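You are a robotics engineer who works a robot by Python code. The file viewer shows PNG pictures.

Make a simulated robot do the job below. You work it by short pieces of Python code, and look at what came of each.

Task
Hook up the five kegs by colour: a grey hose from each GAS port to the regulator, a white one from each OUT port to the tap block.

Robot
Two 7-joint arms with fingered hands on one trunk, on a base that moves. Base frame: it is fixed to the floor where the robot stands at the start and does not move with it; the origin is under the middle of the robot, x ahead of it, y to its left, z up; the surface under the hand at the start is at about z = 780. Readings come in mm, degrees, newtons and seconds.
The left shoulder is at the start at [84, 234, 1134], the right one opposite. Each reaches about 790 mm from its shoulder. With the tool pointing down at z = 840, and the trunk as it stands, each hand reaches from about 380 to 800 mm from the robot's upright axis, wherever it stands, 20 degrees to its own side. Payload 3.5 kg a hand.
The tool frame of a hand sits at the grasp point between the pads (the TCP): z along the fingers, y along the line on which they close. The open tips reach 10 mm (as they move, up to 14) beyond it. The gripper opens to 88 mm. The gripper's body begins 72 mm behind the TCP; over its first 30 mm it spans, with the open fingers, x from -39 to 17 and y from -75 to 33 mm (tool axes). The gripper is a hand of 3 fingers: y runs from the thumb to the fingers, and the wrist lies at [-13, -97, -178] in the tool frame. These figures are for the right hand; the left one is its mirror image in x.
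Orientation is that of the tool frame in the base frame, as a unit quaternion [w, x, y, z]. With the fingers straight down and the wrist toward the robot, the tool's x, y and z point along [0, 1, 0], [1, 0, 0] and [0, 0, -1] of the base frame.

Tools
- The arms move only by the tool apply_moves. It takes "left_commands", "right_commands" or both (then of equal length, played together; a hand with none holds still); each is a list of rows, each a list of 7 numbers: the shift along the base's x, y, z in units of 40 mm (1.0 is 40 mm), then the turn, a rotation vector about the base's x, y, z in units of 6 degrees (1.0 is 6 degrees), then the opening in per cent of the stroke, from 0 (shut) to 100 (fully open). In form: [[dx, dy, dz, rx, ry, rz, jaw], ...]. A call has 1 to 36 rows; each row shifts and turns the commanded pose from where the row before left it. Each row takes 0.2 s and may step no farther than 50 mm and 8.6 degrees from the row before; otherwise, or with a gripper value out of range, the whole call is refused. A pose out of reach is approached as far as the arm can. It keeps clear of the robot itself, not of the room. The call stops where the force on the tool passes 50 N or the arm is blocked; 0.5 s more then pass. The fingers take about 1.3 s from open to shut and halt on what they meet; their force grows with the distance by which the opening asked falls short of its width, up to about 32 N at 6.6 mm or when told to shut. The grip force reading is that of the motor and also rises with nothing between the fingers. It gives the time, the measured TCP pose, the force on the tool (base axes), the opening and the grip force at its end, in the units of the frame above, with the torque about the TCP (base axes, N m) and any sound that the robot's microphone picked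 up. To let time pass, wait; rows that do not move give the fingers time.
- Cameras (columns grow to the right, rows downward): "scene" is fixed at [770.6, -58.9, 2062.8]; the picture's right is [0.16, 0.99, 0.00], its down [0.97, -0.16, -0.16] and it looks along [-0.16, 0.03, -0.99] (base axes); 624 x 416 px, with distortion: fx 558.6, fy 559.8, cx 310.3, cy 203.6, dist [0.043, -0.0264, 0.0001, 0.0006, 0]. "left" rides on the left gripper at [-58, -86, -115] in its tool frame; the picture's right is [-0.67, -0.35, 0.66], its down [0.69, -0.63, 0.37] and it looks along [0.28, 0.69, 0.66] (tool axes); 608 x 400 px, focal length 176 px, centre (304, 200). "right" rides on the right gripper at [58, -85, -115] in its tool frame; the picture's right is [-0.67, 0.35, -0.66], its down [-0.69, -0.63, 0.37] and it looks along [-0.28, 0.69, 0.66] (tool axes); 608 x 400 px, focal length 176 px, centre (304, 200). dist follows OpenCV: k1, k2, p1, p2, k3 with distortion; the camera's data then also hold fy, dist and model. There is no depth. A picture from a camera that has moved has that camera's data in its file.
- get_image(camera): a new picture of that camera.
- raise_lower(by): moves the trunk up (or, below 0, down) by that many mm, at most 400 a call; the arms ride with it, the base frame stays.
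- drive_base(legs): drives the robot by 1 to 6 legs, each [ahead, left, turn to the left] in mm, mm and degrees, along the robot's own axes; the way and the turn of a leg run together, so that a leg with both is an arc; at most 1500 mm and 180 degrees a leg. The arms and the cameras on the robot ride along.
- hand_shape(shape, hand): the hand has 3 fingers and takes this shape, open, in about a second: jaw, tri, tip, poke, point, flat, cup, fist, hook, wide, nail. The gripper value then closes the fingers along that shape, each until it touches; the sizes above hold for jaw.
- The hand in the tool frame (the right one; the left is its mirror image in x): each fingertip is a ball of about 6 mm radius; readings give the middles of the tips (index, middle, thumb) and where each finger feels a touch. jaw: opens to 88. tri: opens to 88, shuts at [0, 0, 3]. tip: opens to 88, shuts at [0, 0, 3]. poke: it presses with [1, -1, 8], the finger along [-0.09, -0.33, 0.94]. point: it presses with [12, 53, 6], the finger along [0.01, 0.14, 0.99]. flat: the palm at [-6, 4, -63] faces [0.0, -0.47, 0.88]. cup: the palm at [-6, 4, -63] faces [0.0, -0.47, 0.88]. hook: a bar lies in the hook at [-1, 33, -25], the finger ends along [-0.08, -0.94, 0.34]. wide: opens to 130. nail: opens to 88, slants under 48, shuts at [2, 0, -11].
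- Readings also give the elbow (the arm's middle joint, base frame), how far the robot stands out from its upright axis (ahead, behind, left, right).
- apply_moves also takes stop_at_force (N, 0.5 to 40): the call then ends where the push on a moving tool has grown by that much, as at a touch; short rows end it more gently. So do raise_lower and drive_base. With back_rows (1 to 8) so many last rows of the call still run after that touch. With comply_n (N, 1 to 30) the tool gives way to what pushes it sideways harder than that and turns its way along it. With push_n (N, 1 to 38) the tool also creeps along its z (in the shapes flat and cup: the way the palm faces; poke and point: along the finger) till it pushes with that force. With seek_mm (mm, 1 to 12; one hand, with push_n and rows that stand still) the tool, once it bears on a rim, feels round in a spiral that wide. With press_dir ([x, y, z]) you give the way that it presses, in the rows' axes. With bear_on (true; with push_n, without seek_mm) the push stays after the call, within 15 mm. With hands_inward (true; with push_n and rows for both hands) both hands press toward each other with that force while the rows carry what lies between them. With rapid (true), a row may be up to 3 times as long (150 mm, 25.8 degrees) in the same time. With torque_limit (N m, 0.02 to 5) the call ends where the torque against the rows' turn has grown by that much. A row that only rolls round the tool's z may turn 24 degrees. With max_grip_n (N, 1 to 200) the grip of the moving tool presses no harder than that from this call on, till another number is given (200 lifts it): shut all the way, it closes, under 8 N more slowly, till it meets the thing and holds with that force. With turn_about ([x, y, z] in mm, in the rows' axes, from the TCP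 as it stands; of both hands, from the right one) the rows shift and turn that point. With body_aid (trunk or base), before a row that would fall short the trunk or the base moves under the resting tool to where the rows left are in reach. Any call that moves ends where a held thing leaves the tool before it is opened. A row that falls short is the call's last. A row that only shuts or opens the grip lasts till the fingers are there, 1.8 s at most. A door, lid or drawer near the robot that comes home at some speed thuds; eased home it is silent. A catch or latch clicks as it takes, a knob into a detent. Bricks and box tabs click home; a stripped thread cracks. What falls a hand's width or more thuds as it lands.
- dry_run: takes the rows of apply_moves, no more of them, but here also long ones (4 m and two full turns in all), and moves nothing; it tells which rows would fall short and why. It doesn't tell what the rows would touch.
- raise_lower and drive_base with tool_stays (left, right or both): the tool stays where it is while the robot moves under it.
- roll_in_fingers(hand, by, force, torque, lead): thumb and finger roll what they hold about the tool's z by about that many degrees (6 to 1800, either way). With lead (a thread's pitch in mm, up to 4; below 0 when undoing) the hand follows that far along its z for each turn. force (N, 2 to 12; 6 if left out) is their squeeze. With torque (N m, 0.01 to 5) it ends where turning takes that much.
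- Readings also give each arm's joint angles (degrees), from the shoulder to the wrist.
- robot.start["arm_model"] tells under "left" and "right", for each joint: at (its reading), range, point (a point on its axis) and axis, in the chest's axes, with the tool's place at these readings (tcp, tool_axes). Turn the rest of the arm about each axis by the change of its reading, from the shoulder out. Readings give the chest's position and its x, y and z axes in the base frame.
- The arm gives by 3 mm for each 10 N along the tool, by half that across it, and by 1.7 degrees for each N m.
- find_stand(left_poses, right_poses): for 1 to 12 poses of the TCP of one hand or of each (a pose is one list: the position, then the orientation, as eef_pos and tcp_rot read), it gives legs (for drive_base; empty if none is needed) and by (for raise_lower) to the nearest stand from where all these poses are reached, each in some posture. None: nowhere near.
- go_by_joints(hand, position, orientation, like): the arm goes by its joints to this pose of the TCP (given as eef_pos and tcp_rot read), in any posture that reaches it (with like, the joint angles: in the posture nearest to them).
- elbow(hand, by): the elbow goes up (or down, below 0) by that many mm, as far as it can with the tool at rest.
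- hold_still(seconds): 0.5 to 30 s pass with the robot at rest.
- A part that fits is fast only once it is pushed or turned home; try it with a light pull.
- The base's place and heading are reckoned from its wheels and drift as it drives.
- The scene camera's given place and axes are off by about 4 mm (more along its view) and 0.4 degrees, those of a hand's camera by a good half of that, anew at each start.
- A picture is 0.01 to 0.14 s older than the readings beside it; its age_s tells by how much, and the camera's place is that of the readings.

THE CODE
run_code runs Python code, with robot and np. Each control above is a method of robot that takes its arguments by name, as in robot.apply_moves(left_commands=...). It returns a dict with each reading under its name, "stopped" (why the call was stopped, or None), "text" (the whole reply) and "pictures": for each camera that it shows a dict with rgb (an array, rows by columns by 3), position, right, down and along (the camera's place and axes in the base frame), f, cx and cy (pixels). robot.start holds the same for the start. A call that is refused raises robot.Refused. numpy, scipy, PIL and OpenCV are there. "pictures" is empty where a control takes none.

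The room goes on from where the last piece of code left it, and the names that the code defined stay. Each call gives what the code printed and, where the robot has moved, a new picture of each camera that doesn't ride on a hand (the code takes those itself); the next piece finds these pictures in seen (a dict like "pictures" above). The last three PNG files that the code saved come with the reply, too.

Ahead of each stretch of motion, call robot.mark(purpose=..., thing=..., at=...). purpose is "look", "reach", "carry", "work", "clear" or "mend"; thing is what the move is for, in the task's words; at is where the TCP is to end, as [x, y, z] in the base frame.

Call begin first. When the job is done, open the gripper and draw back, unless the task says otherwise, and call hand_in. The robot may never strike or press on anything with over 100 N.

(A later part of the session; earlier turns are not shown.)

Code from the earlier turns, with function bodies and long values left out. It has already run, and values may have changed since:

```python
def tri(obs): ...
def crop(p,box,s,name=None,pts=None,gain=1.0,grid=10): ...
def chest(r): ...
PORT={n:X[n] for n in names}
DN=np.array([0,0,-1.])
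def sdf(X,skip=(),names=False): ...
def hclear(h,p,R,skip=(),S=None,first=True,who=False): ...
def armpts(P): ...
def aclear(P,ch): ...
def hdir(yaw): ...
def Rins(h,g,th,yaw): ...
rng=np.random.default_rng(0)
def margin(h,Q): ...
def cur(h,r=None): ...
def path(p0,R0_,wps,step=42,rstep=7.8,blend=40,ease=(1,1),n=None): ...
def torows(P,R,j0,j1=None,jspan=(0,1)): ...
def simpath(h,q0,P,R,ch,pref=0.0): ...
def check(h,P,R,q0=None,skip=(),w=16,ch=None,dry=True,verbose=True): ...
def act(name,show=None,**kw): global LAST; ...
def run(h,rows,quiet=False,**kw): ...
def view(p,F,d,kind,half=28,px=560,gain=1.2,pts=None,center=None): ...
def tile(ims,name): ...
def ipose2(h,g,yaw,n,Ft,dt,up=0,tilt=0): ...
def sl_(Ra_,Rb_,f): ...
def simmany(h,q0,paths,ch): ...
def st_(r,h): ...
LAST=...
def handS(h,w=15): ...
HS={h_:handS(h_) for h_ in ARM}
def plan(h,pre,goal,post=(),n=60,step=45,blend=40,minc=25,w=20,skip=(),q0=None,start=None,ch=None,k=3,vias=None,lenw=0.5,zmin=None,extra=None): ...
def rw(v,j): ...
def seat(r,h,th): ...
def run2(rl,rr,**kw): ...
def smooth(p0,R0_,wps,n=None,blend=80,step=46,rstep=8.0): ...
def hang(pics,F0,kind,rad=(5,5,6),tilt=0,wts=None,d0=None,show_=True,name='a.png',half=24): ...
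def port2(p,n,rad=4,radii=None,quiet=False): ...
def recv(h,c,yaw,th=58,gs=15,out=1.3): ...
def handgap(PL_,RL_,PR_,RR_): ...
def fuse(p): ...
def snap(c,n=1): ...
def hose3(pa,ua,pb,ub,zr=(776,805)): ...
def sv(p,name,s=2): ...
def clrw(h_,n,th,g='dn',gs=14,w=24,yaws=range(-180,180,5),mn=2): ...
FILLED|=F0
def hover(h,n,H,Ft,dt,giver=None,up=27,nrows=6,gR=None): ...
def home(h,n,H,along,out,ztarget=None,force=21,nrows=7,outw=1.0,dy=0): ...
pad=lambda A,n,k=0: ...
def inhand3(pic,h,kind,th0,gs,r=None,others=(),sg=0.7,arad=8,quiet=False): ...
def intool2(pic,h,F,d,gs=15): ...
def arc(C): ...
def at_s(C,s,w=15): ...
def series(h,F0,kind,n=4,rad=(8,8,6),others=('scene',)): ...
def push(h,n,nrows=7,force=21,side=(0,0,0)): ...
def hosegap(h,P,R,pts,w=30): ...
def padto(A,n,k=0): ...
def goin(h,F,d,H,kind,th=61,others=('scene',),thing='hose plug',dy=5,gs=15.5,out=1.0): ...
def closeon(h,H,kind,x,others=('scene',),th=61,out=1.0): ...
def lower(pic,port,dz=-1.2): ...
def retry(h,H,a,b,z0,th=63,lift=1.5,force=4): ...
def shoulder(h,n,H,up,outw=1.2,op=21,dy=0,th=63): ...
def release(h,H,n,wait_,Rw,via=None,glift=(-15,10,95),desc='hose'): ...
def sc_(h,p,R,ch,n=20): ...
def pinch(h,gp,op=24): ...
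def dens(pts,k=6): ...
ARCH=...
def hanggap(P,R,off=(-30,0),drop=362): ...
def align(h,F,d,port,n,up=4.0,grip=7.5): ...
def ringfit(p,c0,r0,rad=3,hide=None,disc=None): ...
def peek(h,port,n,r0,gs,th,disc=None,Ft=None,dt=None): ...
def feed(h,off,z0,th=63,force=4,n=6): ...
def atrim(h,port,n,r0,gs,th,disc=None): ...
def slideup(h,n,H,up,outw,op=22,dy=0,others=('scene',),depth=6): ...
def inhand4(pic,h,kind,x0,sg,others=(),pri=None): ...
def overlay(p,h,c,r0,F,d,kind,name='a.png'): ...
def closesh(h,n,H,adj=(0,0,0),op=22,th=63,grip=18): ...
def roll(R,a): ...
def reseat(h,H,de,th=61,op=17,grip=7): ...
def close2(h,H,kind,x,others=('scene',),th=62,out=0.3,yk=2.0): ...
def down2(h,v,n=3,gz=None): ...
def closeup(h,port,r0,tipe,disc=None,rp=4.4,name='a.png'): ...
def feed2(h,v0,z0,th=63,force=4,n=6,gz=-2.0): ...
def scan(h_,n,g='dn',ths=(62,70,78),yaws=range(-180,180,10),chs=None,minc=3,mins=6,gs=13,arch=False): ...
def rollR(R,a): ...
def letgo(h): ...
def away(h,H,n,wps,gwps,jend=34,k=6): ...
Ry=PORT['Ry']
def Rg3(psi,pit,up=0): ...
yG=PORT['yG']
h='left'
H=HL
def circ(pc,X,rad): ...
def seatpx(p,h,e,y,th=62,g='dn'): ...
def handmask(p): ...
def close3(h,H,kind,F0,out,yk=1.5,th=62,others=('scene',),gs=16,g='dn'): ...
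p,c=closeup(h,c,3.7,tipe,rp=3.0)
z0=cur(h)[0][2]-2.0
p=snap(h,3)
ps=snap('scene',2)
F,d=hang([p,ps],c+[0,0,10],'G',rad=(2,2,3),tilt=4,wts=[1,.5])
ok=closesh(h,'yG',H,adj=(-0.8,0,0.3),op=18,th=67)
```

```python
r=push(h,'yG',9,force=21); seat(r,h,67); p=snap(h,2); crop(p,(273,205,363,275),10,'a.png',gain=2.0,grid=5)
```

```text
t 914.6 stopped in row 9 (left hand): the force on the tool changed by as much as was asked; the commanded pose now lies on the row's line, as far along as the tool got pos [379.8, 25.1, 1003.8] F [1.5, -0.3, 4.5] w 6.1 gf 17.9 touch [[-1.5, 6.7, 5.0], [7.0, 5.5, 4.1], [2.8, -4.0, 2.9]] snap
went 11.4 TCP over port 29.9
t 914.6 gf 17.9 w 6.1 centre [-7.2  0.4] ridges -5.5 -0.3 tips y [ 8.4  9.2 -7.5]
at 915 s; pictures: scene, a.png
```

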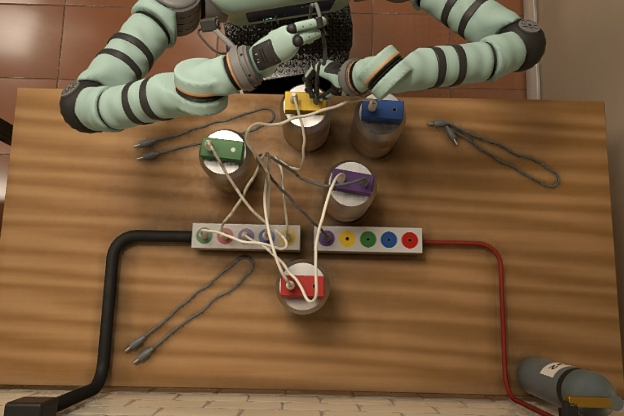

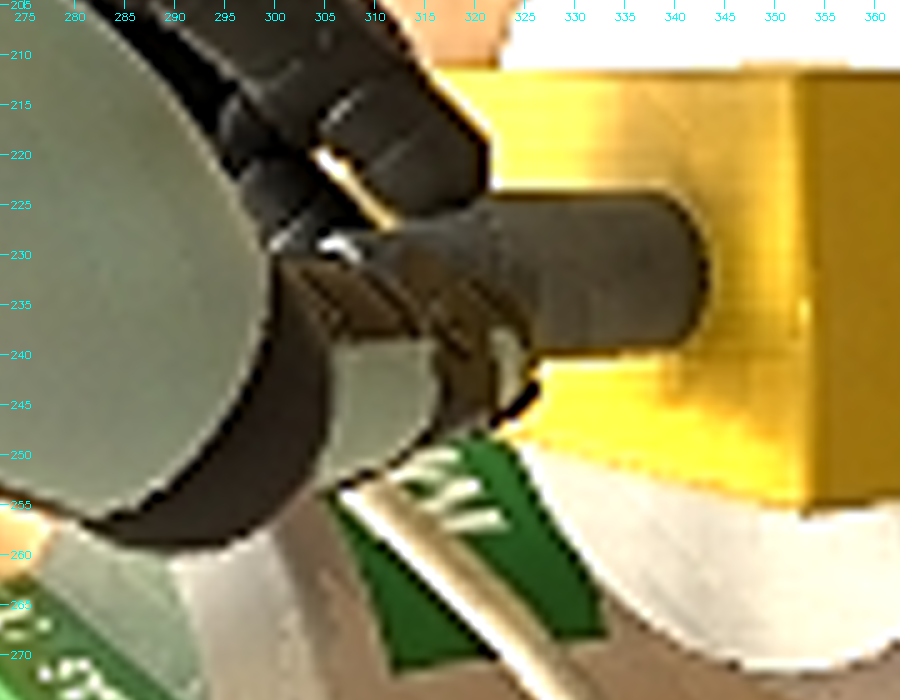

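```python
FILLED.add('yG'); ch=chest(LAST); pR,RR0=cur('right'); print(pR,LAST['right_joint angles'])
AP=np.concatenate([A[::2] for A in ARCH.values()])
def legpts(P,R,sg=1,r0=63,d0=266):
    x=sg*R[:,:,0]; up=np.degrees(np.arcsin(x[:,2])); u=x*[1,1,0]; u/=np.linalg.norm(u,axis=1,keepdims=True); r=(r0+.72*up)[:,None]; dr=(d0-.75*up)[:,None]; Z=np.array([0,0,1.])
    return np.stack([P+.5*r*u+(.4*up[:,None]-8)*Z,P+.85*r*u-.2*dr*Z]+[P+r*u-f*dr*Z for f in np.linspace(.32,1,12)]+[P+r*u-(dr+15)*Z],1)
def legclear(L):
    a=np.linalg.norm(L[:,:,None]-AP[None,None],axis=3).min((1,2))-8; s=sdf(L[:,-4:]).min(1)-8; return a,s
def tension(P,R,anchor,sg=1):
    v=anchor-P; D=np.linalg.norm(v,axis=1); c=np.clip(((-sg*R[:,:,0])*v).sum(1)/D,-1,1); a=np.arccos(c); return D+26*(a-np.sin(a))+26*(1-np.cos(a))*0
HEAD=np.array([205,0,1320.])
def headclear(h,P,R,PJ):
    X=np.einsum('nij,kj->nki',R,HS[h][:,:3])+P[:,None]; a=(np.linalg.norm(X-HEAD,axis=2)-HS[h][:,3]).min()-110
    Y,rr_=armpts(PJ); return min(a,(np.linalg.norm(Y-HEAD,axis=2)-rr_).min()-110)
gE=Ry-63*hdir(55)+[0,0,266+58]; RE=Rg3(-35,18,0); U=rng.uniform
cands=[];paths=[]
for i in range(400):
    w=[(np.array([U(400,480),U(90,150),U(1255,1300)]),Rg3(U(45,90),U(45,70),U(15,32))),(np.array([U(520,580),U(70,130),U(1195,1260)]),Rg3(U(5,50),U(25,55),U(5,25))),(np.array([U(590,630),U(20,70),U(1165,1220)]),Rg3(U(-25,5),U(15,35),U(0,12))),(gE,RE)]
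    P,R=smooth(pR,RR0,w,blend=45,step=26,rstep=7); a,s=legclear(legpts(P,R)); T=tension(P,R,yG+[0,0,38])
    cands.append((min(a[2:].min(),s[2:-4].min(),28)-max(T[4:].max()-330,0)*.7,w,a.min(),s.min(),T[4:].max())); paths.append((P,R))
o=np.argsort([-c[0] for c in cands])[:40]
Qs,E,PJ=simmany('right',LAST['right_joint angles'],[paths[i] for i in o],ch); T_,N,_=Qs.shape; mg=margin('right',Qs.reshape(-1,7)).reshape(T_,N); mg[:4]=99
res=[]
for k,i in enumerate(o):
    hc=headclear('right',*paths[i],PJ[:,k]); res.append((cands[i][0]+min(mg[:,k].min(),15)-5*E[:,k].max()+min(hc,20)*.5,i,cands[i][2],cands[i][3],cands[i][4],mg[:,k].min(),E[:,k].max(),hc,len(paths[i][0])))
res.sort(reverse=True)
for r_ in res[:6]: print(np.round(r_).astype(int).tolist(),[w[0].round().tolist() for w in cands[r_[1]][1]])
print('tension now',tension(pR[None],RR0[None],yG+[0,0,38]))
```

```text
[ 388.3   27.4 1315.1] [119.5, 63.8, -43.9, 103.0, -15.4, 25.6, 156.0]
[32, 356, 40, 27, 331, 0, 0, 11, 30] [[440.0, 135.0, 1293.0], [577.0, 125.0, 1252.0], [626.0, 26.0, 1176.0], [618.0, -7.0, 1154.0]]
[22, 142, 42, 14, 326, 0, 0, 15, 31] [[469.0, 147.0, 1298.0], [543.0, 95.0, 1232.0], [626.0, 47.0, 1219.0], [618.0, -7.0, 1154.0]]
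[22, 197, 32, 17, 328, 0, 0, 9, 31] [[467.0, 143.0, 1274.0], [575.0, 123.0, 1246.0], [627.0, 41.0, 1212.0], [618.0, -7.0, 1154.0]]
[21, 16, 39, 22, 321, 0, 0, -1, 31] [[463.0, 137.0, 1291.0], [578.0, 87.0, 1245.0], [608.0, 49.0, 1204.0], [618.0, -7.0, 1154.0]]
[21, 215, 36, 16, 322, 0, 0, 9, 31] [[423.0, 150.0, 1270.0], [559.0, 105.0, 1256.0], [623.0, 46.0, 1200.0], [618.0, -7.0, 1154.0]]
[18, 46, 39, 13, 317, 0, 0, 10, 31] [[449.0, 142.0, 1285.0], [568.0, 126.0, 1237.0], [613.0, 49.0, 1172.0], [618.0, -7.0, 1154.0]]
tension now [309.9]
at 915 s; pictures: none, as the robot has not moved
```

```python
PR_,RR_=paths[356]; Q,t=check('right',PR_,RR_,w=0,dry=False); print(Q[::3].round())
HR=-155; Rup=Rins('left','up',66,HR); pL,RL=cur('left'); waitL=np.array([668,235,960.])
def recv2(h,c,yaw,g,th,gs=15.5,out=1.0):
    R=Rins(h,g,th,yaw); return np.array(c,float)+[0,0,gs]-out*hdir(yaw)-3*R[:,2],R
prL,_=recv2('left',Ry+[0,0,58],HR,'up',66)
PL_,RL_=plan('left',[(pL-24*hdir(H)+[0,0,36],RL),(np.array([368,110,1105.]),RL)],[(waitL,Rup)],post=[(prL-35*hdir(HR)+[0,0,15],Rup),(prL,Rup),(prL-[0,0,58],Rup)],n=80,skip=('yG',),step=40,extra=lambda P,R:max(20-hosegap('left',P[5:],R[5:],ARCH[k],34).min() for k in ('W1',)))
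check('left',PL_,RL_,w=30,skip=('yG',)); print(PL_[::2].round(),hosegap('left',PL_,RL_,ARCH['W1'],30))
```

```text
rows 29 hand clear (141.5, 'plugpO', [2.0, -16.0, -16.0]) at 29 | sim err 0 margin 2 arm clear 56@28 minJ6 1 end [ 166.   23. -120.   57.  138. -109.  120.] elbow [ 307. -149. 1249.]
[[ 119.   64.  -44.  103.  -16.   25.  156.]
 [ 124.   64.  -50.  104.  -16.   19.  160.]
 [ 145.   65.  -76.  106.  -10.    1.  170.]
 [ 168.   56. -105.  103.   18.  -15.  163.]
 [ 168.   49. -107.   97.   52.  -33.  136.]
 [ 168.   44. -107.   89.   80.  -51.  120.]
 [ 168.   38. -107.   79.  106.  -71.  112.]
 [ 166.   29. -111.   62.  126.  -91.  108.]
 [ 165.   24. -117.   56.  135. -105.  115.]
 [ 166.   23. -120.   57.  138. -109.  120.]]
  cand 30 score 1 rows 17 margin 11/11 arm 23 viol 0 dq 27 j6 81 err 1 [116, 44, -85, 13, -84, 131, 79]
  cand 20 score 1 rows 17 margin 11/11 arm 23 viol 0 dq 27 j6 81 err 1 [116, 44, -86, 13, -83, 130, 79]
  cand 26 score 1 rows 17 margin 11/11 arm 23 viol 0 dq 27 j6 81 err 1 [116, 44, -85, 13, -84, 131, 79]
rows 17 hand clear (19.1, 'plugyO', [10.0, 36.0, -17.0]) at 0 | sim err 1 margin 10 arm clear 70@16 minJ6 83 end [116.  44. -85.  12. -84. 131.  79.] elbow [ 427.  299. 1063.]
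  dry: every row is in reach
[[ 380.   25. 1004.]
 [ 369.   50. 1042.]
 [ 372.  102. 1098.]
 [ 416.  131. 1140.]
 [ 461.  150. 1145.]
 [ 500.  168. 1088.]
 [ 541.  186. 1031.]
 [ 601.  209.  994.]
 [ 657.  231.  966.]] [ 16  31  34  32  37  52  64  78  77  68  74  89 115 149 185 221 250 263]
at 916 s; pictures: scene
```

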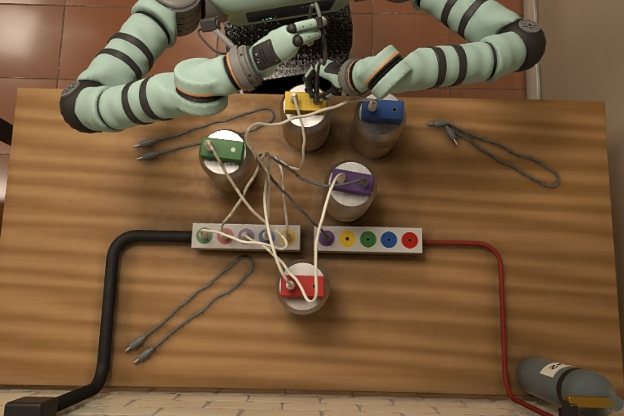

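```python
waitL=np.array([640,262,965.])
PL_,RL_=path(pL+[0,0,2],RL,[(pL-24*hdir(H)+[0,0,36],RL),(np.array([368,110,1105.]),RL),(np.array([440,200,1100.]),sl_(RL,Rup,.4)),(np.array([560,250,1010.]),sl_(RL,Rup,.85)),(waitL,Rup)],step=38,blend=35)
Q,t=check('left',PL_,RL_,w=30,skip=('yG',)); print(hosegap('left',PL_,RL_,ARCH['W1'],30))
k=7; rl=torows(PL_,RL_,30,32); rr=[[0]*7]*k+torows(PR_,RR_,0); n=len(rr); rl2=rl+[[0]*6+[32]]*(n-len(rl)); print(n)
print(robot.dry_run(left_commands=rl2[:36],right_commands=rr[:36])['text'][:400])
PLp,RLp,PRp,RRp=padto(PL_,n),padto(RL_,n),padto(PR_,n,k),padto(RR_,n,k); L=legpts(PRp,RRp)
print('hands',handgap(PLp,RLp,PRp,RRp).min().round(),'leg-left',[hosegap('left',[p_],[R_],l,30)[0] for p_,R_,l in zip(PLp,RLp,L)])
```

```text
rows 18 hand clear (19.4, 'plugyO', [10.0, 36.0, -17.0]) at 0 | sim err 0 margin 25 arm clear 111@0 minJ6 83 end [112.  61. -77.  40. -81. 119.  94.] elbow [ 393.  380. 1067.]
  dry: every row is in reach
[ 18  31  35  31  35  47  46  46  56  70  78  87 104 126 152 181 211 235 247]
36
every row is in reach
left fingertips at the last pose, as now bent (base frame): [[640.0, 252.0, 960.0], [651.0, 257.0, 955.0], [637.0, 269.0, 959.0]]
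right fingertips at the last pose, as now bent (base frame): [[622.0, -5.0, 1165.0], [601.0, -3.0, 1201.0], [611.0, 2.0, 1162.0]]
hands 108.0 leg-left [np.int64(18), np.int64(19), np.int64(26), np.int64(41), np.int64(65), np.int64(94), np.int64(116), np.int64(140), np.int64(162), np.int64(182), np.int64(197), np.int64(208), np.int64(217), np.int64(223), np.int64(229), np.int64(237), np.int64(244), np.int64(234), np.int64(215), np.int64(187), np.int64(154), np.int64(124), np.int64(105), np.int64(96), np.int64(91), np.int64(90), np.int64(91), np.int64(96), np.int64(106), np.int64(118), np.int64(132), np.int64(146), np.int64(159), np.int64(167), np.int64(172), np.int64(175), np.int64(175)]
at 916 s; pictures: scene
```

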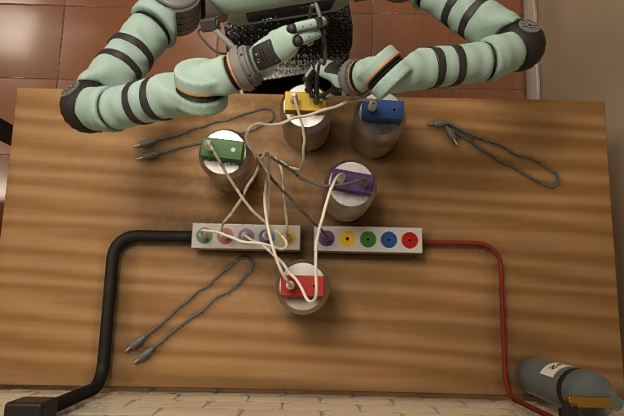

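```python
robot.mark(purpose='clear',thing='grey hose in the yellow keg GAS port',at=[float(v) for v in pL+[0,0,2]]); letgo('left')
robot.mark(purpose='carry',thing='grey hose to the yellow port of the regulator',at=[float(v) for v in gE])
r=run2(rl2,rr); st_(r,'left'); st_(r,'right'); print(r['right_fingertips'],r['right_joint angles'],r['left_joint angles'])
r=act('hold_still',seconds=4); print(r['right_mean force']); sv(snap('left'),'a.png'); sv(snap('right'),'b.png')
```

```text
t 916.6 None pos [378.6, 25.0, 1005.3] F [-0.4, -0.6, 0.2] w 22.4 gf 0.0 touch None 
t 924.9 None pos [641.6, 261.1, 961.9] F [0.6, -0.2, -2.3] w 27.6 gf 0.0 touch None 
t 924.9 None pos [618.6, -7.8, 1155.8] F [0.1, -0.2, -0.4] w 0.1 gf 11.8 touch None 
[[4.3, 3.6, -9.1], [-6.7, -2.4, -49.2], [2.1, -9.0, -10.1]] [158.6, 27.5, -101.6, 59.3, 129.3, -123.4, 129.5] [112.0, 61.4, -75.2, 42.3, -81.4, 118.5, 96.4]
[-0.14, 0.0, -0.36]
at 930 s; pictures: scene, a.png, b.png
```

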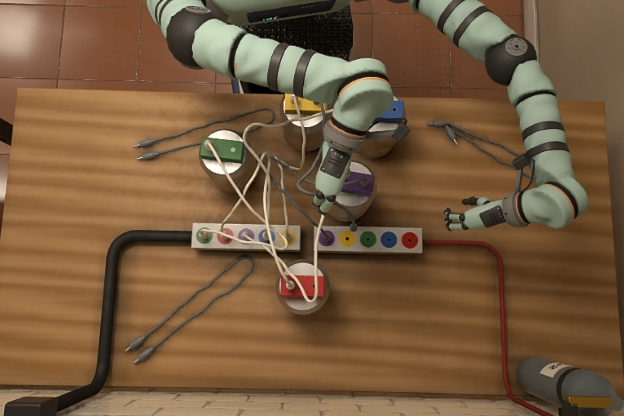

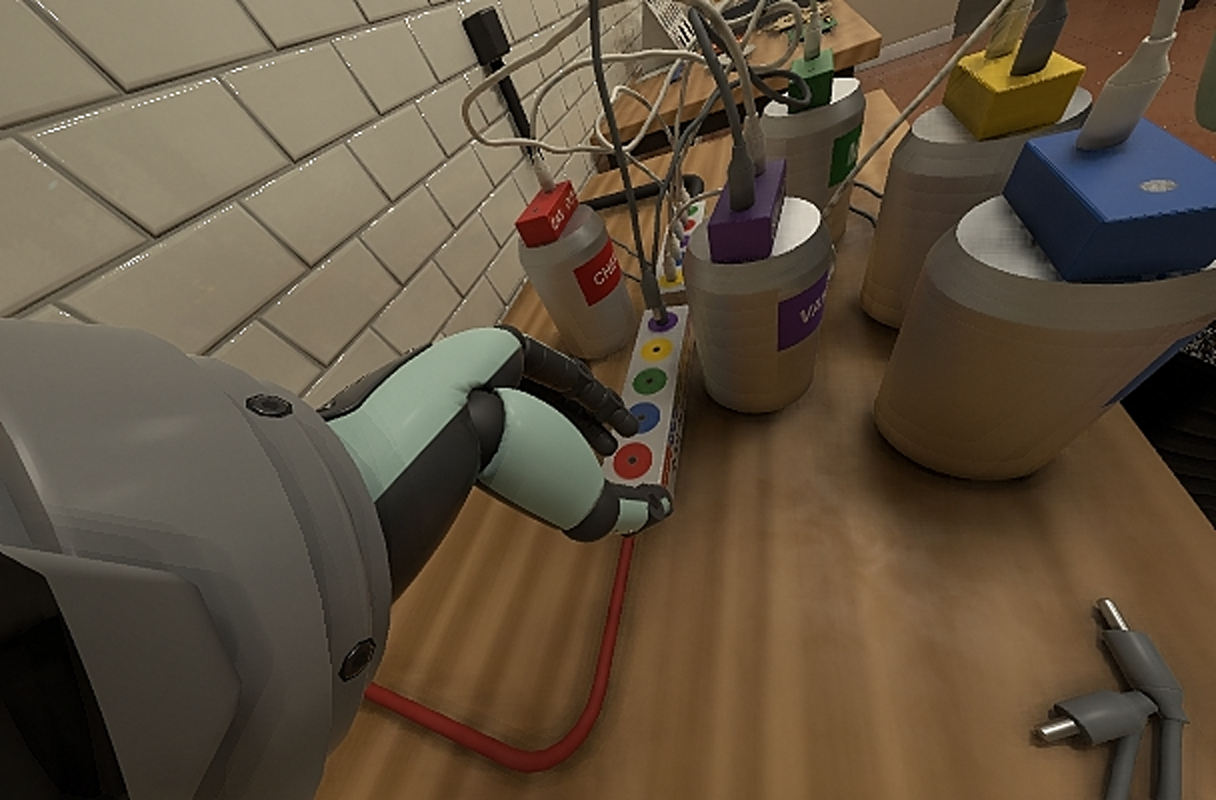

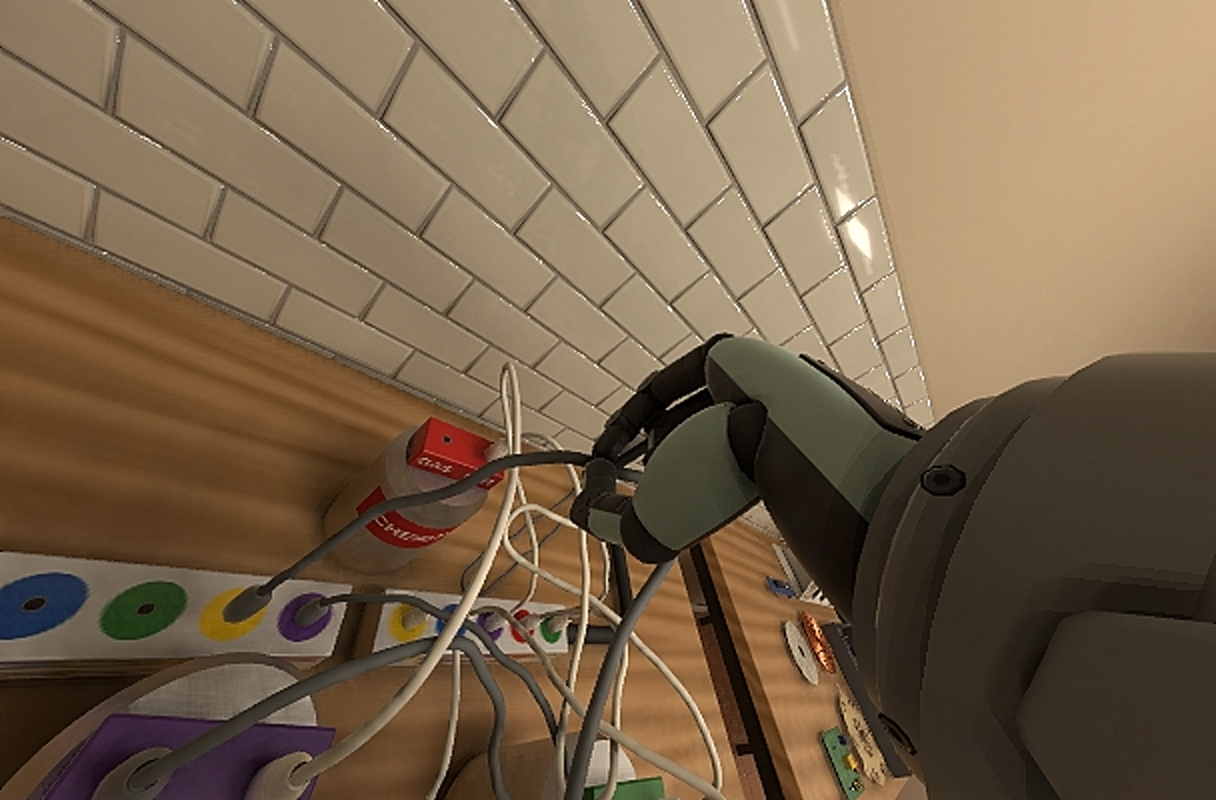

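```python
ps=snap('scene',2); pl=snap('left'); pr_=snap('right')
X,e=tri([(pl,(327.5,153)),(ps,(353.5,228)),(pr_,(116,307))]); print(X,e)
Fm,pics=series('left',X,'G',n=3,rad=(7,7,8),others=('scene','right')); F,d=hang(pics,Fm,'G',rad=(3,3,3),tilt=4,wts=[1,.6,.6]); tile([view(p,F,d,'G') for p in pics],'a.png'); print(F-Ry)
for q in pics: port2(q,'Ry')
```

```text
[641.2  52.5 888.1] [array([-2. ,  1.3]), array([-1.2, -2.9]), array([ 0.3, -1.9])]
front [643.4  49.1 894.4] d [0.0, 0.0, -1.0] scores [0.36, 0.36, 0.43]
front [643.4  49.1 894.4] d [0.0, 0.0, -1.0] scores [0.36, 0.36, 0.44]
front [643.4  49.  894.4] d [0.0, 0.0, -1.0] scores [0.35, 0.36, 0.44]
mean [643.4  49.1 894.4] spread [0.  0.1 0.1]
front [643.5  49.5 895.2] d [0.02, 0.04, -1.0] scores [0.36, 0.37, 0.45]
[-10.5   4.4  64.8]
port Ry off [-0.9  1.5] radii [ 3.5 18.1] score 0.48
port Ry off [ 0.1 -0.1] radii [ 3.3 18. ] score 0.45
port Ry off [0.2 1. ] radii [ 3.2 18. ] score 0.45
at 935 s; pictures: a.png
```

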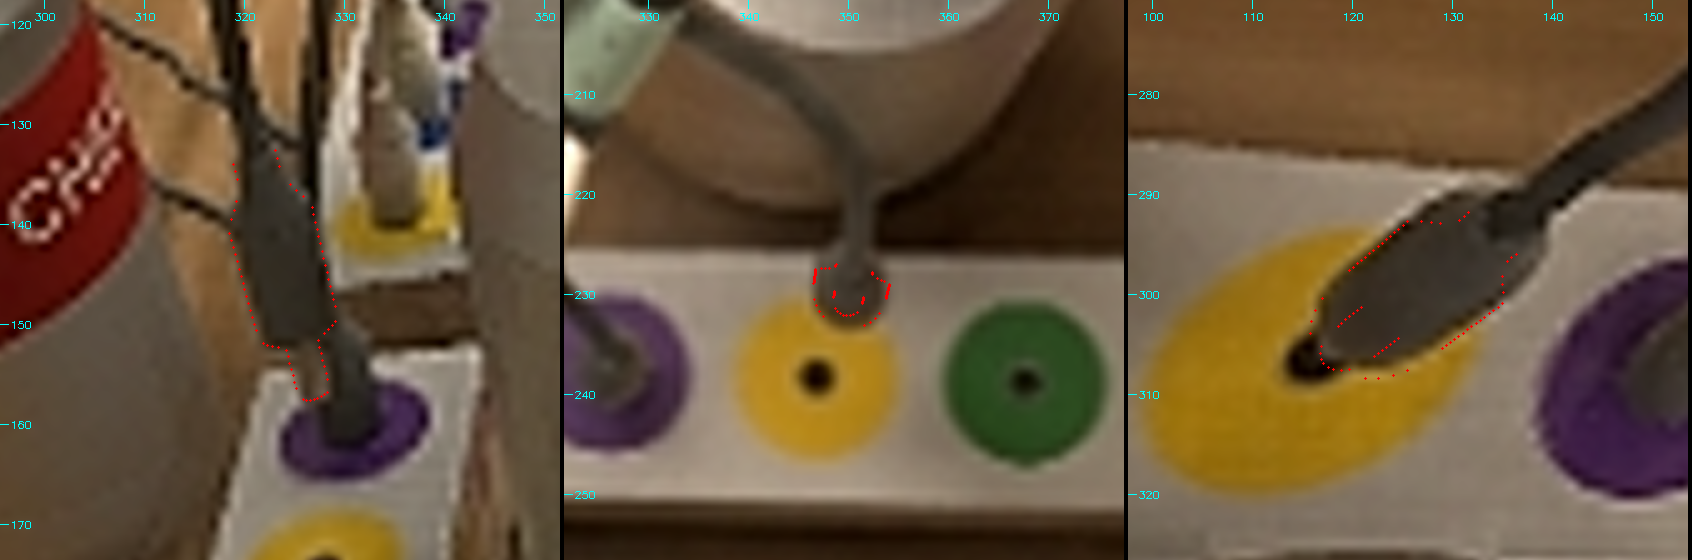

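```python
h='left'; H=HR; ch=chest(LAST); Fn=Ry+[0,0,50]; dv=Fn-np.array([643.5,49.2,894.7]); pR,RR0=cur('right'); pL,RL=cur('left')
PR_,RR_=smooth(pR,RR0,[(pR+dv,RR0)],step=10)
prL,Rup=recv2('left',Fn,H,'up',66); pre=prL-32*hdir(H)+[0,0,6]-3*Rup[:,1]
PL_,RL_=path(pL,RL,[(np.array([680,140,925.]),Rup),(pre,Rup)],step=30,blend=30); Q,t=check('left',PL_,RL_,w=30)
leg=[Fn-[0,0,16],Fn+[0,0,130],Fn+[-10,-15,220]]; print(hosegap('left',PL_,RL_,leg,30),hosegap('left',PL_,RL_,ARCH['G5'],30))
for up in (50,25,12,0):
    pp=recv2('left',Ry+[0,0,up],H,'up',66); print(up,hclear('left',*pp,skip=('Ry',),S=handS('left',24),first=False,who=True),sc_('left',*pp,ch),hosegap('left',[pp[0]],[pp[1]],[Ry+[0,0,up+50],Ry+[0,0,up+200]],24),hosegap('left',[pp[0]],[pp[1]],[PORT['pG']+[0,0,0],PORT['pG']+[0,-5,90]],24))
print(ARCH['G5'][-40::6].round())
```

```text
rows 9 hand clear (46.1, 'kegr', [-5.0, 36.0, -17.0]) at 9 | sim err 0 margin 25 arm clear 24@8 minJ6 101 end [112.  33. -72.  27. -80. 101. 110.] elbow [ 440.  249. 1032.]
  dry: every row is in reach
[175 164 143 118  94  73  53  32  25  24] [165 158 147 138 133 133 110  85  68  61]
50 (30.0, 'kegp', [-2.0, -24.0, -16.0]) 30/j4=49 [12] [46]
25 (20.4, 'plugRp', [-5.0, 34.0, -17.0]) 25/j4=50 [12] [45]
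12 (16.8, 'plugRp', [-5.0, 34.0, -17.0]) 28/j4=51 [12] [44]
0 (16.7, 'plugRp', [-5.0, 34.0, -17.0]) 25/j4=51 [12] [44]
[[468. -86. 963.]
 [484. -82. 975.]
 [503. -76. 989.]
 [530. -65. 994.]
 [564. -48. 984.]
 [599. -30. 961.]
 [626. -14. 922.]]
at 935 s; pictures: scene
```

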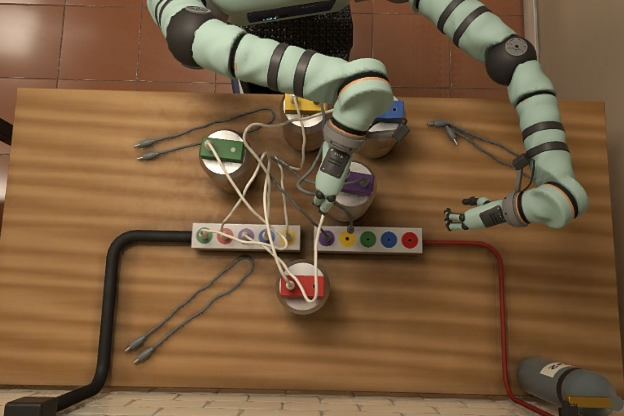

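```python
import inspect
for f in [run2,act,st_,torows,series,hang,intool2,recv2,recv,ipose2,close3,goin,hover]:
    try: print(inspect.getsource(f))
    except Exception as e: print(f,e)
```

```text
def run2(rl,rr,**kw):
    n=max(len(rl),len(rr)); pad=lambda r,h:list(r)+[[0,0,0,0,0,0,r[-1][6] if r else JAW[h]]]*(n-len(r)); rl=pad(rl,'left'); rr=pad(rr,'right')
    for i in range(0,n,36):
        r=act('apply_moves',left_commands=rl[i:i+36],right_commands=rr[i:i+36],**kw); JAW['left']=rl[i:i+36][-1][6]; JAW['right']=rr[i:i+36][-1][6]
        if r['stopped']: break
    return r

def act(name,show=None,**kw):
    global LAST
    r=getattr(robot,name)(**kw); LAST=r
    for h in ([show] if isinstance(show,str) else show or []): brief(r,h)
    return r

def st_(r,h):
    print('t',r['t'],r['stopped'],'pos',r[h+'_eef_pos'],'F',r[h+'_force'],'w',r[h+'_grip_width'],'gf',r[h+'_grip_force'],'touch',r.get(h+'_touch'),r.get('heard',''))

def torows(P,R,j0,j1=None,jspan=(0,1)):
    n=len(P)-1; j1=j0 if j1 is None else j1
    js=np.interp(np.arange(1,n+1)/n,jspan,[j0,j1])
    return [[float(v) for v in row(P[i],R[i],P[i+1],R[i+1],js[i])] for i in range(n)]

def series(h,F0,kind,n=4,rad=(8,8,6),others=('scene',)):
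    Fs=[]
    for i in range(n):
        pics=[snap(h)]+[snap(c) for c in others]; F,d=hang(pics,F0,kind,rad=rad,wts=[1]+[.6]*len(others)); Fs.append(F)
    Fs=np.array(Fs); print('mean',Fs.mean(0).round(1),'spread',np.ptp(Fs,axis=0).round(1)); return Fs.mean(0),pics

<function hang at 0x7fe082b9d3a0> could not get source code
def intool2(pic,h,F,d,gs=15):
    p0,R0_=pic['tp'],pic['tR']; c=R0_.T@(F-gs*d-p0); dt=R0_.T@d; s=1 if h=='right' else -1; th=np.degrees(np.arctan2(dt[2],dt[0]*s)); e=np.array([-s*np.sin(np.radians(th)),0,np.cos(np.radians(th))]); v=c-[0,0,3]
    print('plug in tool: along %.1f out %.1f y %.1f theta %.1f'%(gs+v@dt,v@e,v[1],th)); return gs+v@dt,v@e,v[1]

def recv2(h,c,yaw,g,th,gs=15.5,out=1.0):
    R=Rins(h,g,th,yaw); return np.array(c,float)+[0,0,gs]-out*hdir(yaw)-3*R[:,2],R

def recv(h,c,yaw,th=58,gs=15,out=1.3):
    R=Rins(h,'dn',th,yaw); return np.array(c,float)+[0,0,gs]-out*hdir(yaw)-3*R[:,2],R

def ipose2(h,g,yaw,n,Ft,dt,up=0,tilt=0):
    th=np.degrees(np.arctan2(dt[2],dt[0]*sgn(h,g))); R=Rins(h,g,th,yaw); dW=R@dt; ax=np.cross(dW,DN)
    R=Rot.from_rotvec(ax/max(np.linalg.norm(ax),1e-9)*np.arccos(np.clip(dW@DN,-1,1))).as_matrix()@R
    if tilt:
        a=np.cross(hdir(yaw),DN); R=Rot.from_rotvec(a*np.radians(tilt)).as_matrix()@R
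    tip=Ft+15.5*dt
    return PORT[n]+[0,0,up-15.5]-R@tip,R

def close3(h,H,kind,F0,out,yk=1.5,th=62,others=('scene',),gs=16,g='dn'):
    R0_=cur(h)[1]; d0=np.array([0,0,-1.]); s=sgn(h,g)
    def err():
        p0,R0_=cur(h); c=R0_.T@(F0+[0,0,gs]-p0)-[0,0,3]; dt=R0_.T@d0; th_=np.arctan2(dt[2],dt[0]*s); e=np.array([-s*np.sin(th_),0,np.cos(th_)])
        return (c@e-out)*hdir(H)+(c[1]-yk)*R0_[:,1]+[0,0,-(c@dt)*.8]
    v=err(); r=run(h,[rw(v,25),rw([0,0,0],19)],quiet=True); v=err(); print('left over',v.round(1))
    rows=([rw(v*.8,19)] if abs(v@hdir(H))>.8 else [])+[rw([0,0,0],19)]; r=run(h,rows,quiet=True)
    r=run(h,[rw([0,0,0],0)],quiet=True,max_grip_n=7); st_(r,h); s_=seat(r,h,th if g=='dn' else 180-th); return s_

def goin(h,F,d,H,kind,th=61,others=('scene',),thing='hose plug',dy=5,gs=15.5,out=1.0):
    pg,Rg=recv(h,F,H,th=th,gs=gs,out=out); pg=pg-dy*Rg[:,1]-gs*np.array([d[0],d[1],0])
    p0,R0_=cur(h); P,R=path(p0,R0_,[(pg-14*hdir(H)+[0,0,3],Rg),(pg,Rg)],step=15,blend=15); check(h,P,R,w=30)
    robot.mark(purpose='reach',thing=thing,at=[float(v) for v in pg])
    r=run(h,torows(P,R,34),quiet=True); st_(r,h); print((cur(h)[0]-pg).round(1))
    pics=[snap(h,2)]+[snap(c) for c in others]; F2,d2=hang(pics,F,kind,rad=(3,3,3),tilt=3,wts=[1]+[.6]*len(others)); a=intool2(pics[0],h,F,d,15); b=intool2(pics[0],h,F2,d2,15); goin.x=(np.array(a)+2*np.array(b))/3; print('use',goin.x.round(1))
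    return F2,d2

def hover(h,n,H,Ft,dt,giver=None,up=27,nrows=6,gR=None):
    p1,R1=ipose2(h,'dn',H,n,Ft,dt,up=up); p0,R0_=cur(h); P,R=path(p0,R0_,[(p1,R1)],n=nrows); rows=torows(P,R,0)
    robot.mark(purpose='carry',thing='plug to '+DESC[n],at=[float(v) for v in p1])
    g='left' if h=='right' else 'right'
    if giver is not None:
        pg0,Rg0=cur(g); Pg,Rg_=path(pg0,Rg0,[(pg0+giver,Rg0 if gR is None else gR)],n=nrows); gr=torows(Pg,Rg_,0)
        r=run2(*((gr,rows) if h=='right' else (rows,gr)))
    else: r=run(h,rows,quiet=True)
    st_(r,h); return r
at 935 s; pictures: none, as the robot has not moved
```

```python
from PIL import Image
pS=snap('scene'); pL=snap('left'); pR=snap('right')
for nm,p in [('S',pS),('L',pL),('R',pR)]:
    Image.fromarray(p['rgb']).resize((p['rgb'].shape[1]*2,p['rgb'].shape[0]*2),Image.LANCZOS).save(f'/tmp/c{nm}.png')
print(cur('left'),cur('right'))
print(Fn,dv,pre,len(PL_),len(PR_),PL_[-1],PR_[-1])
print({k:v for k,v in LAST.items() if k not in('pictures','text')})
```

```text
Traceback (most recent call last):
  File "code431", line 4, in <module>
    Image.fromarray(p['rgb']).resize((p['rgb'].shape[1]*2,p['rgb'].shape[0]*2),Image.LANCZOS).save(f'/tmp/c{nm}.png')
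    ~~~~~~~~~~~~~~~^^^^^^^^^^
TypeError: Cannot handle this data type: (1, 1, 3), <f4
at 935 s; pictures: none, as the robot has not moved
```

```python
sv(pS,'a.png'); sv(pL,'b.png'); sv(pR,'c.png')
print(cur('left'),cur('right'))
print(Fn,dv,pre,len(PL_),len(PR_),PL_[-1],PR_[-1])
print({k:v for k,v in LAST.items() if k not in('pictures','text')})
```

```text
(array([641.7, 261. , 961.9]), array([[ 0.8,  0.4, -0.4],
       [ 0.4, -0.9, -0.2],
       [-0.4, -0. , -0.9]])) (array([ 618.7,   -7.7, 1155.7]), array([[ 0.6,  0.8,  0.3],
       [ 0.8, -0.5, -0.2],
       [ 0. ,  0.3, -1. ]]))
[654.   45.  880.3] [ 10.5  -4.2 -14.4] [683.8  62.2 904.6] 10 11 [683.8  62.2 904.6] [ 629.2  -11.9 1141.3]
{'stopped': None, 't': 929.1, 'left_eef_pos': [641.7, 261.0, 961.9], 'left_tcp_rot': [0.045, 0.954, 0.212, -0.206], 'left_force': [0.0, -0.1, -0.4], 'left_mean force': [-0.09, -0.06, -0.1], 'left_ft_torque': [0.02, 0.01, 0.0], 'left_grip_width': 27.6, 'left_grip_force': 0.1, 'left_shape': 'jaw', 'left_fingertips': [[-5.5, 18.8, 2.8], [10.1, 20.1, 2.4], [0.3, -20.1, 1.9]], 'left_joint angles': [112.0, 61.4, -75.2, 42.2, -81.4, 118.6, 96.3], 'left_elbow': [390.6, 383.7, 1063.0], 'right_eef_pos': [618.7, -7.7, 1155.7], 'right_tcp_rot': [0.138, 0.875, 0.458, 0.073], 'right_force': [-0.6, -0.1, -0.3], 'right_mean force': [-0.14, 0.0, -0.36], 'right_ft_torque': [-0.04, 0.03, 0.04], 'right_grip_width': 0.1, 'right_grip_force': 12.0, 'right_shape': 'nail', 'right_fingertips': [[4.3, 3.6, -9.1], [-6.7, -2.4, -49.2], [2.1, -9.0, -10.1]], 'right_joint angles': [158.6, 27.5, -101.6, 59.3, 129.3, -123.4, 129.4], 'right_elbow': [331.3, -172.0, 1232.7], 'trunk travel left (down, up)': [-89.0, 365.0], 'robot x, y, heading': [-5.1, 2.4, -0.0], 'stands out': [733.0, 242.0, 454.0, 291.0], 'chest position':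 [78.8, 1.3, 997.1], 'chest axes': [[0.9377, -0.0005, -0.3476], [0.0, 1.0, -0.0014], [0.3476, 0.0013, 0.9377]]}
at 935 s; pictures: a.png, b.png, c.png
```

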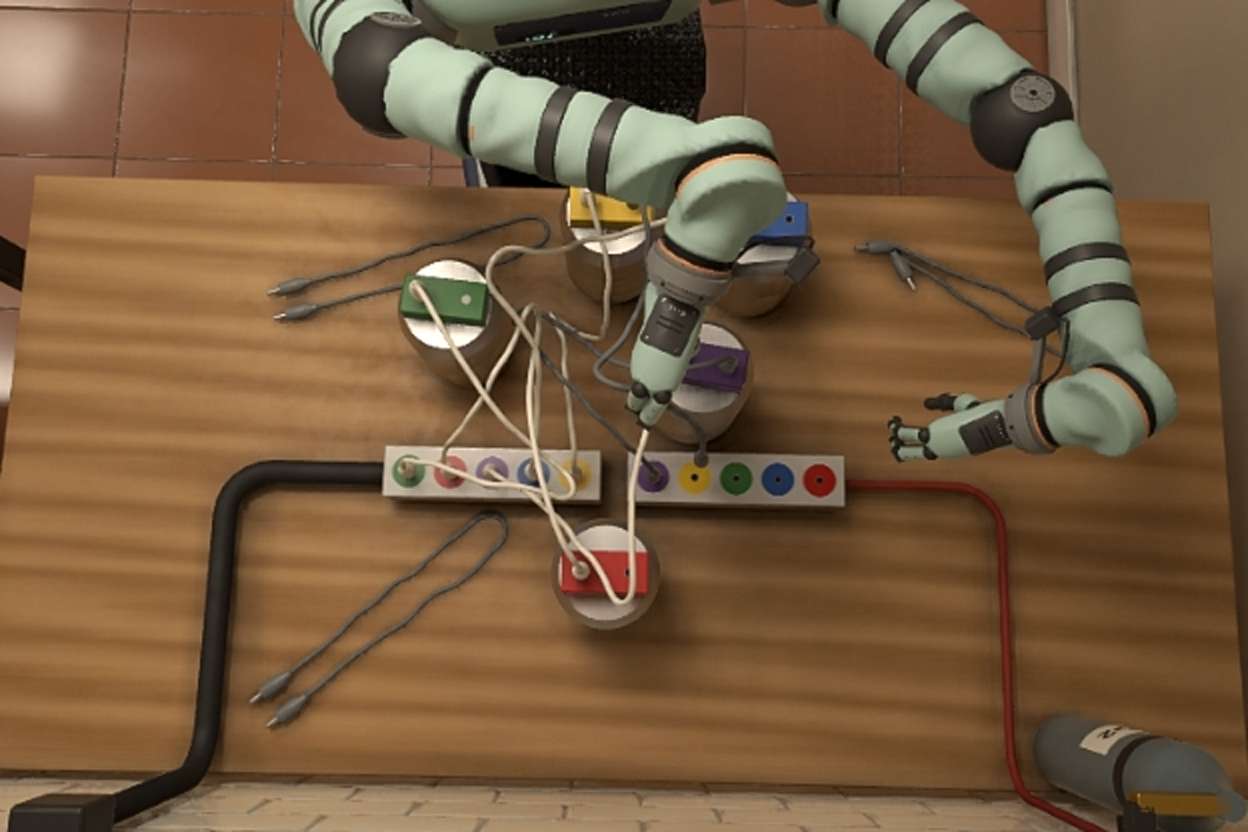

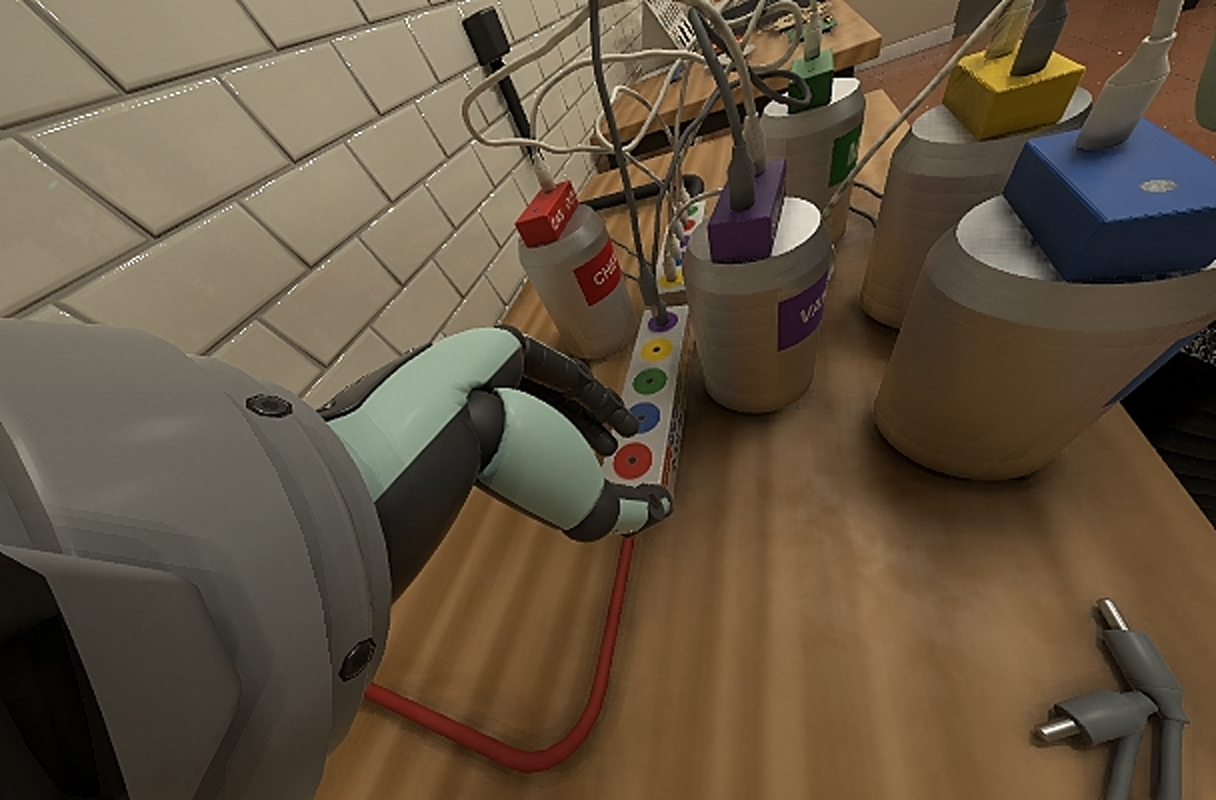

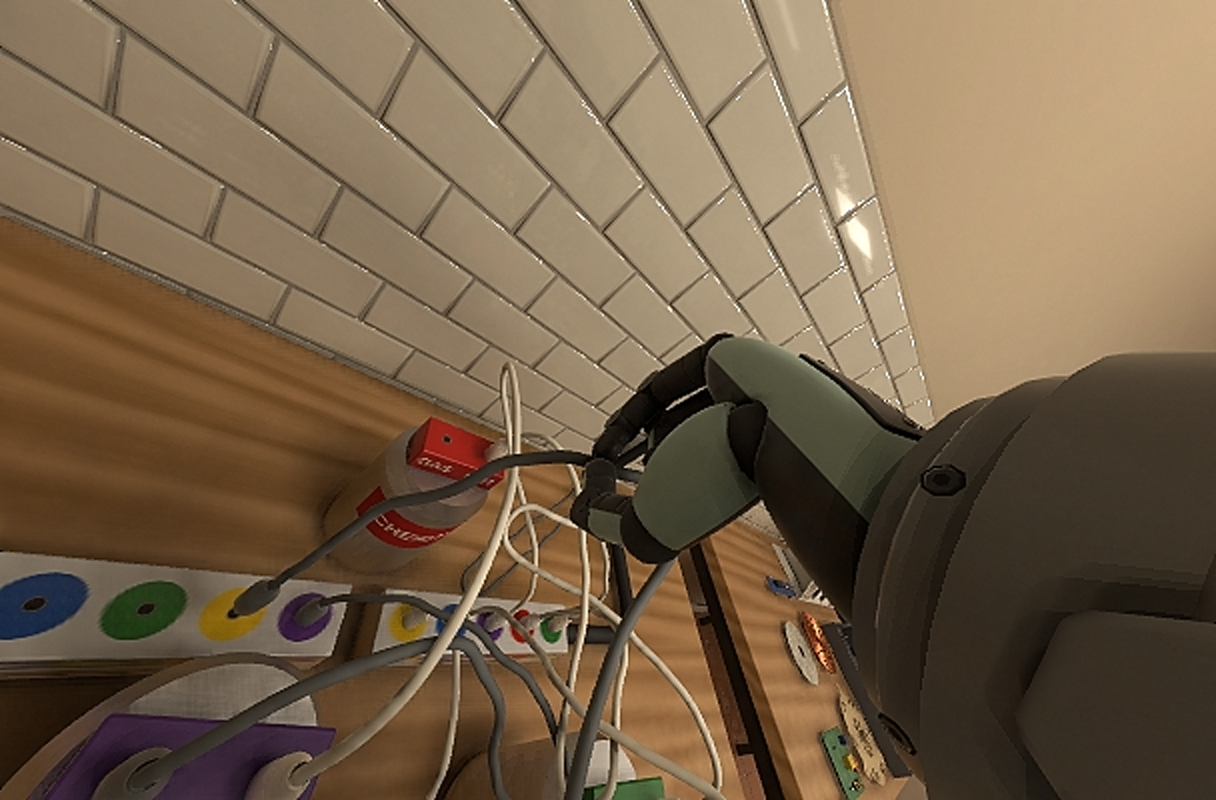

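```python
ch=chest(LAST); Q,e,PJ=simpath('left',LAST['left_joint angles'],PL_,RL_,ch)
for i in range(len(PL_)): print(PL_[i].round(),PJ[i,3].round(),PJ[i,5].round(),aclear(PJ[i:i+1],ch).round(),Q[i].round())
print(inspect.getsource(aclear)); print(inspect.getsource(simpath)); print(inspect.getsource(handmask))
```

```text
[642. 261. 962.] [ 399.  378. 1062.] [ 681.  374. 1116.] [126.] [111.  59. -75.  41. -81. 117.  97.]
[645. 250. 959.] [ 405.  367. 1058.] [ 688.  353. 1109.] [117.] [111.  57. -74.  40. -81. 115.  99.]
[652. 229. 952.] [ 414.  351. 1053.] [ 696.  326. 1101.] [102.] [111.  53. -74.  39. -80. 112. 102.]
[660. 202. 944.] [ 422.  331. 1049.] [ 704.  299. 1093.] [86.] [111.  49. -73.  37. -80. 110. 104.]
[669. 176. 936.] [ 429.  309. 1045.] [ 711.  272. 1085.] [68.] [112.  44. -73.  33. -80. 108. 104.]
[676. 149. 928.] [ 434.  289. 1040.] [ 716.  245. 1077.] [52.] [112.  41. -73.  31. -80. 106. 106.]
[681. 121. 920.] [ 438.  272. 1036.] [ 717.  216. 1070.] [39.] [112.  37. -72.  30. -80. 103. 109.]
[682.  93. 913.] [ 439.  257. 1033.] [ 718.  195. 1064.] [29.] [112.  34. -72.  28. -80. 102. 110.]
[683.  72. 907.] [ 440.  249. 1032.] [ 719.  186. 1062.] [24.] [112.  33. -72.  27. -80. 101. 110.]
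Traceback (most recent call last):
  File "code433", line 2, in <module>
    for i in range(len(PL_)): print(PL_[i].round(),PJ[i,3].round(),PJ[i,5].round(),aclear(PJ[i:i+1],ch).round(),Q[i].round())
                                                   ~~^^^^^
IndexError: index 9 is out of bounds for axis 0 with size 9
at 935 s; pictures: none, as the robot has not moved
```

```python
pg,Rg=recv2('left',Fn,H,'up',66)
pe=pg-[0,0,39]
P,R=path(PL_[-1],RL_[-1],[(pg,Rg),(pe,Rg)],step=12,blend=3)
Pf=np.r_[PL_,P[1:]]; Rf=np.r_[RL_,R[1:]]
Q,e,PJ=simpath('left',LAST['left_joint angles'],Pf,Rf,ch)
for i in range(8,len(Q)): print(Pf[i+1].round(),PJ[i,3].round(),aclear(PJ[i:i+1],ch).round(),Q[i].round(),e[i].round(1))
```

```text
[684.  62. 905.] [ 440.  249. 1032.] [24.] [112.  33. -72.  27. -80. 101. 110.] 0.0
[680.  60. 904.] [ 440.  259. 1031.] [29.] [111.  34. -71.  32. -80.  99. 113.] 0.0
[672.  56. 902.] [ 438.  274. 1029.] [37.] [110.  37. -70.  38. -79.  96. 118.] 0.0
[663.  50. 900.] [ 436.  288. 1026.] [45.] [109.  39. -69.  45. -79.  92. 123.] 0.0
[656.  46. 894.] [ 435.  296. 1022.] [49.] [108.  41. -69.  49. -79.  90. 126.] 0.0
[656.  46. 883.] [ 435.  297. 1016.] [48.] [106.  41. -69.  50. -79.  89. 126.] 0.0
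[656.  46. 872.] [ 435.  298. 1010.] [47.] [105.  40. -69.  50. -79.  88. 126.] 0.0
[656.  46. 864.] [ 435.  298. 1005.] [46.] [104.  40. -69.  50. -79.  87. 126.] 0.0
[656.  46. 860.] [ 435.  299. 1003.] [45.] [104.  40. -69.  50. -79.  87. 125.] 0.0
at 935 s; pictures: none, as the robot has not moved
```

```python
h='left'; H=-155
p0,R0_=cur('left'); P,R=path(p0,R0_,[(PL_[4],RL_[4]),(np.array([680,92,912.]),RL_[-1])],step=30,blend=40)
check('left',P,R,w=28)
robot.mark(purpose='reach',thing='grey hose plug for the yellow regulator port',at=[680.,92.,912.])
r=run2(torows(P,R,32),torows(PR_,RR_,0)); st_(r,'left'); st_(r,'right'); print(r['left_elbow'],r['left_joint angles'],r['right_fingertips'])
F,pics=series('left',Fn,'G',n=3,others=('right','scene'))
tile([view(p,F,DN,'G') for p in pics],'a.png'); sv(pics[0],'b.png')
```

```text
rows 8 hand clear (65.3, 'kegp', [-2.0, -26.0, -16.0]) at 8 | sim err 0 margin 31 arm clear 43@7 minJ6 102 end [111.  38. -72.  33. -80. 102. 111.] elbow [ 437.  278. 1036.]
  dry: every row is in reach
t 937.8 None pos [677.9, 91.6, 912.3] F [0.1, -0.7, 0.0] w 27.6 gf 0.0 touch None 
t 937.8 None pos [629.5, -11.6, 1139.5] F [0.4, -0.3, -0.8] w 0.1 gf 11.8 touch None 
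[431.0, 290.6, 1035.0] [110.8, 40.7, -71.1, 37.5, -79.3, 100.4, 113.2] [[4.3, 3.6, -9.1], [-6.7, -2.4, -49.2], [2.1, -9.0, -10.1]]
front [652.   49.8 884.1] d [0.0, 0.0, -1.0] scores [0.36, 0.39, 0.34]
front [650.5  50.9 883.1] d [0.0, 0.0, -1.0] scores [0.4, 0.44, 0.33]
front [650.5  50.9 883.1] d [0.0, 0.0, -1.0] scores [0.41, 0.44, 0.33]
mean [651.   50.5 883.5] spread [1.6 1.1 1. ]
at 938 s; pictures: scene, a.png, b.png
```

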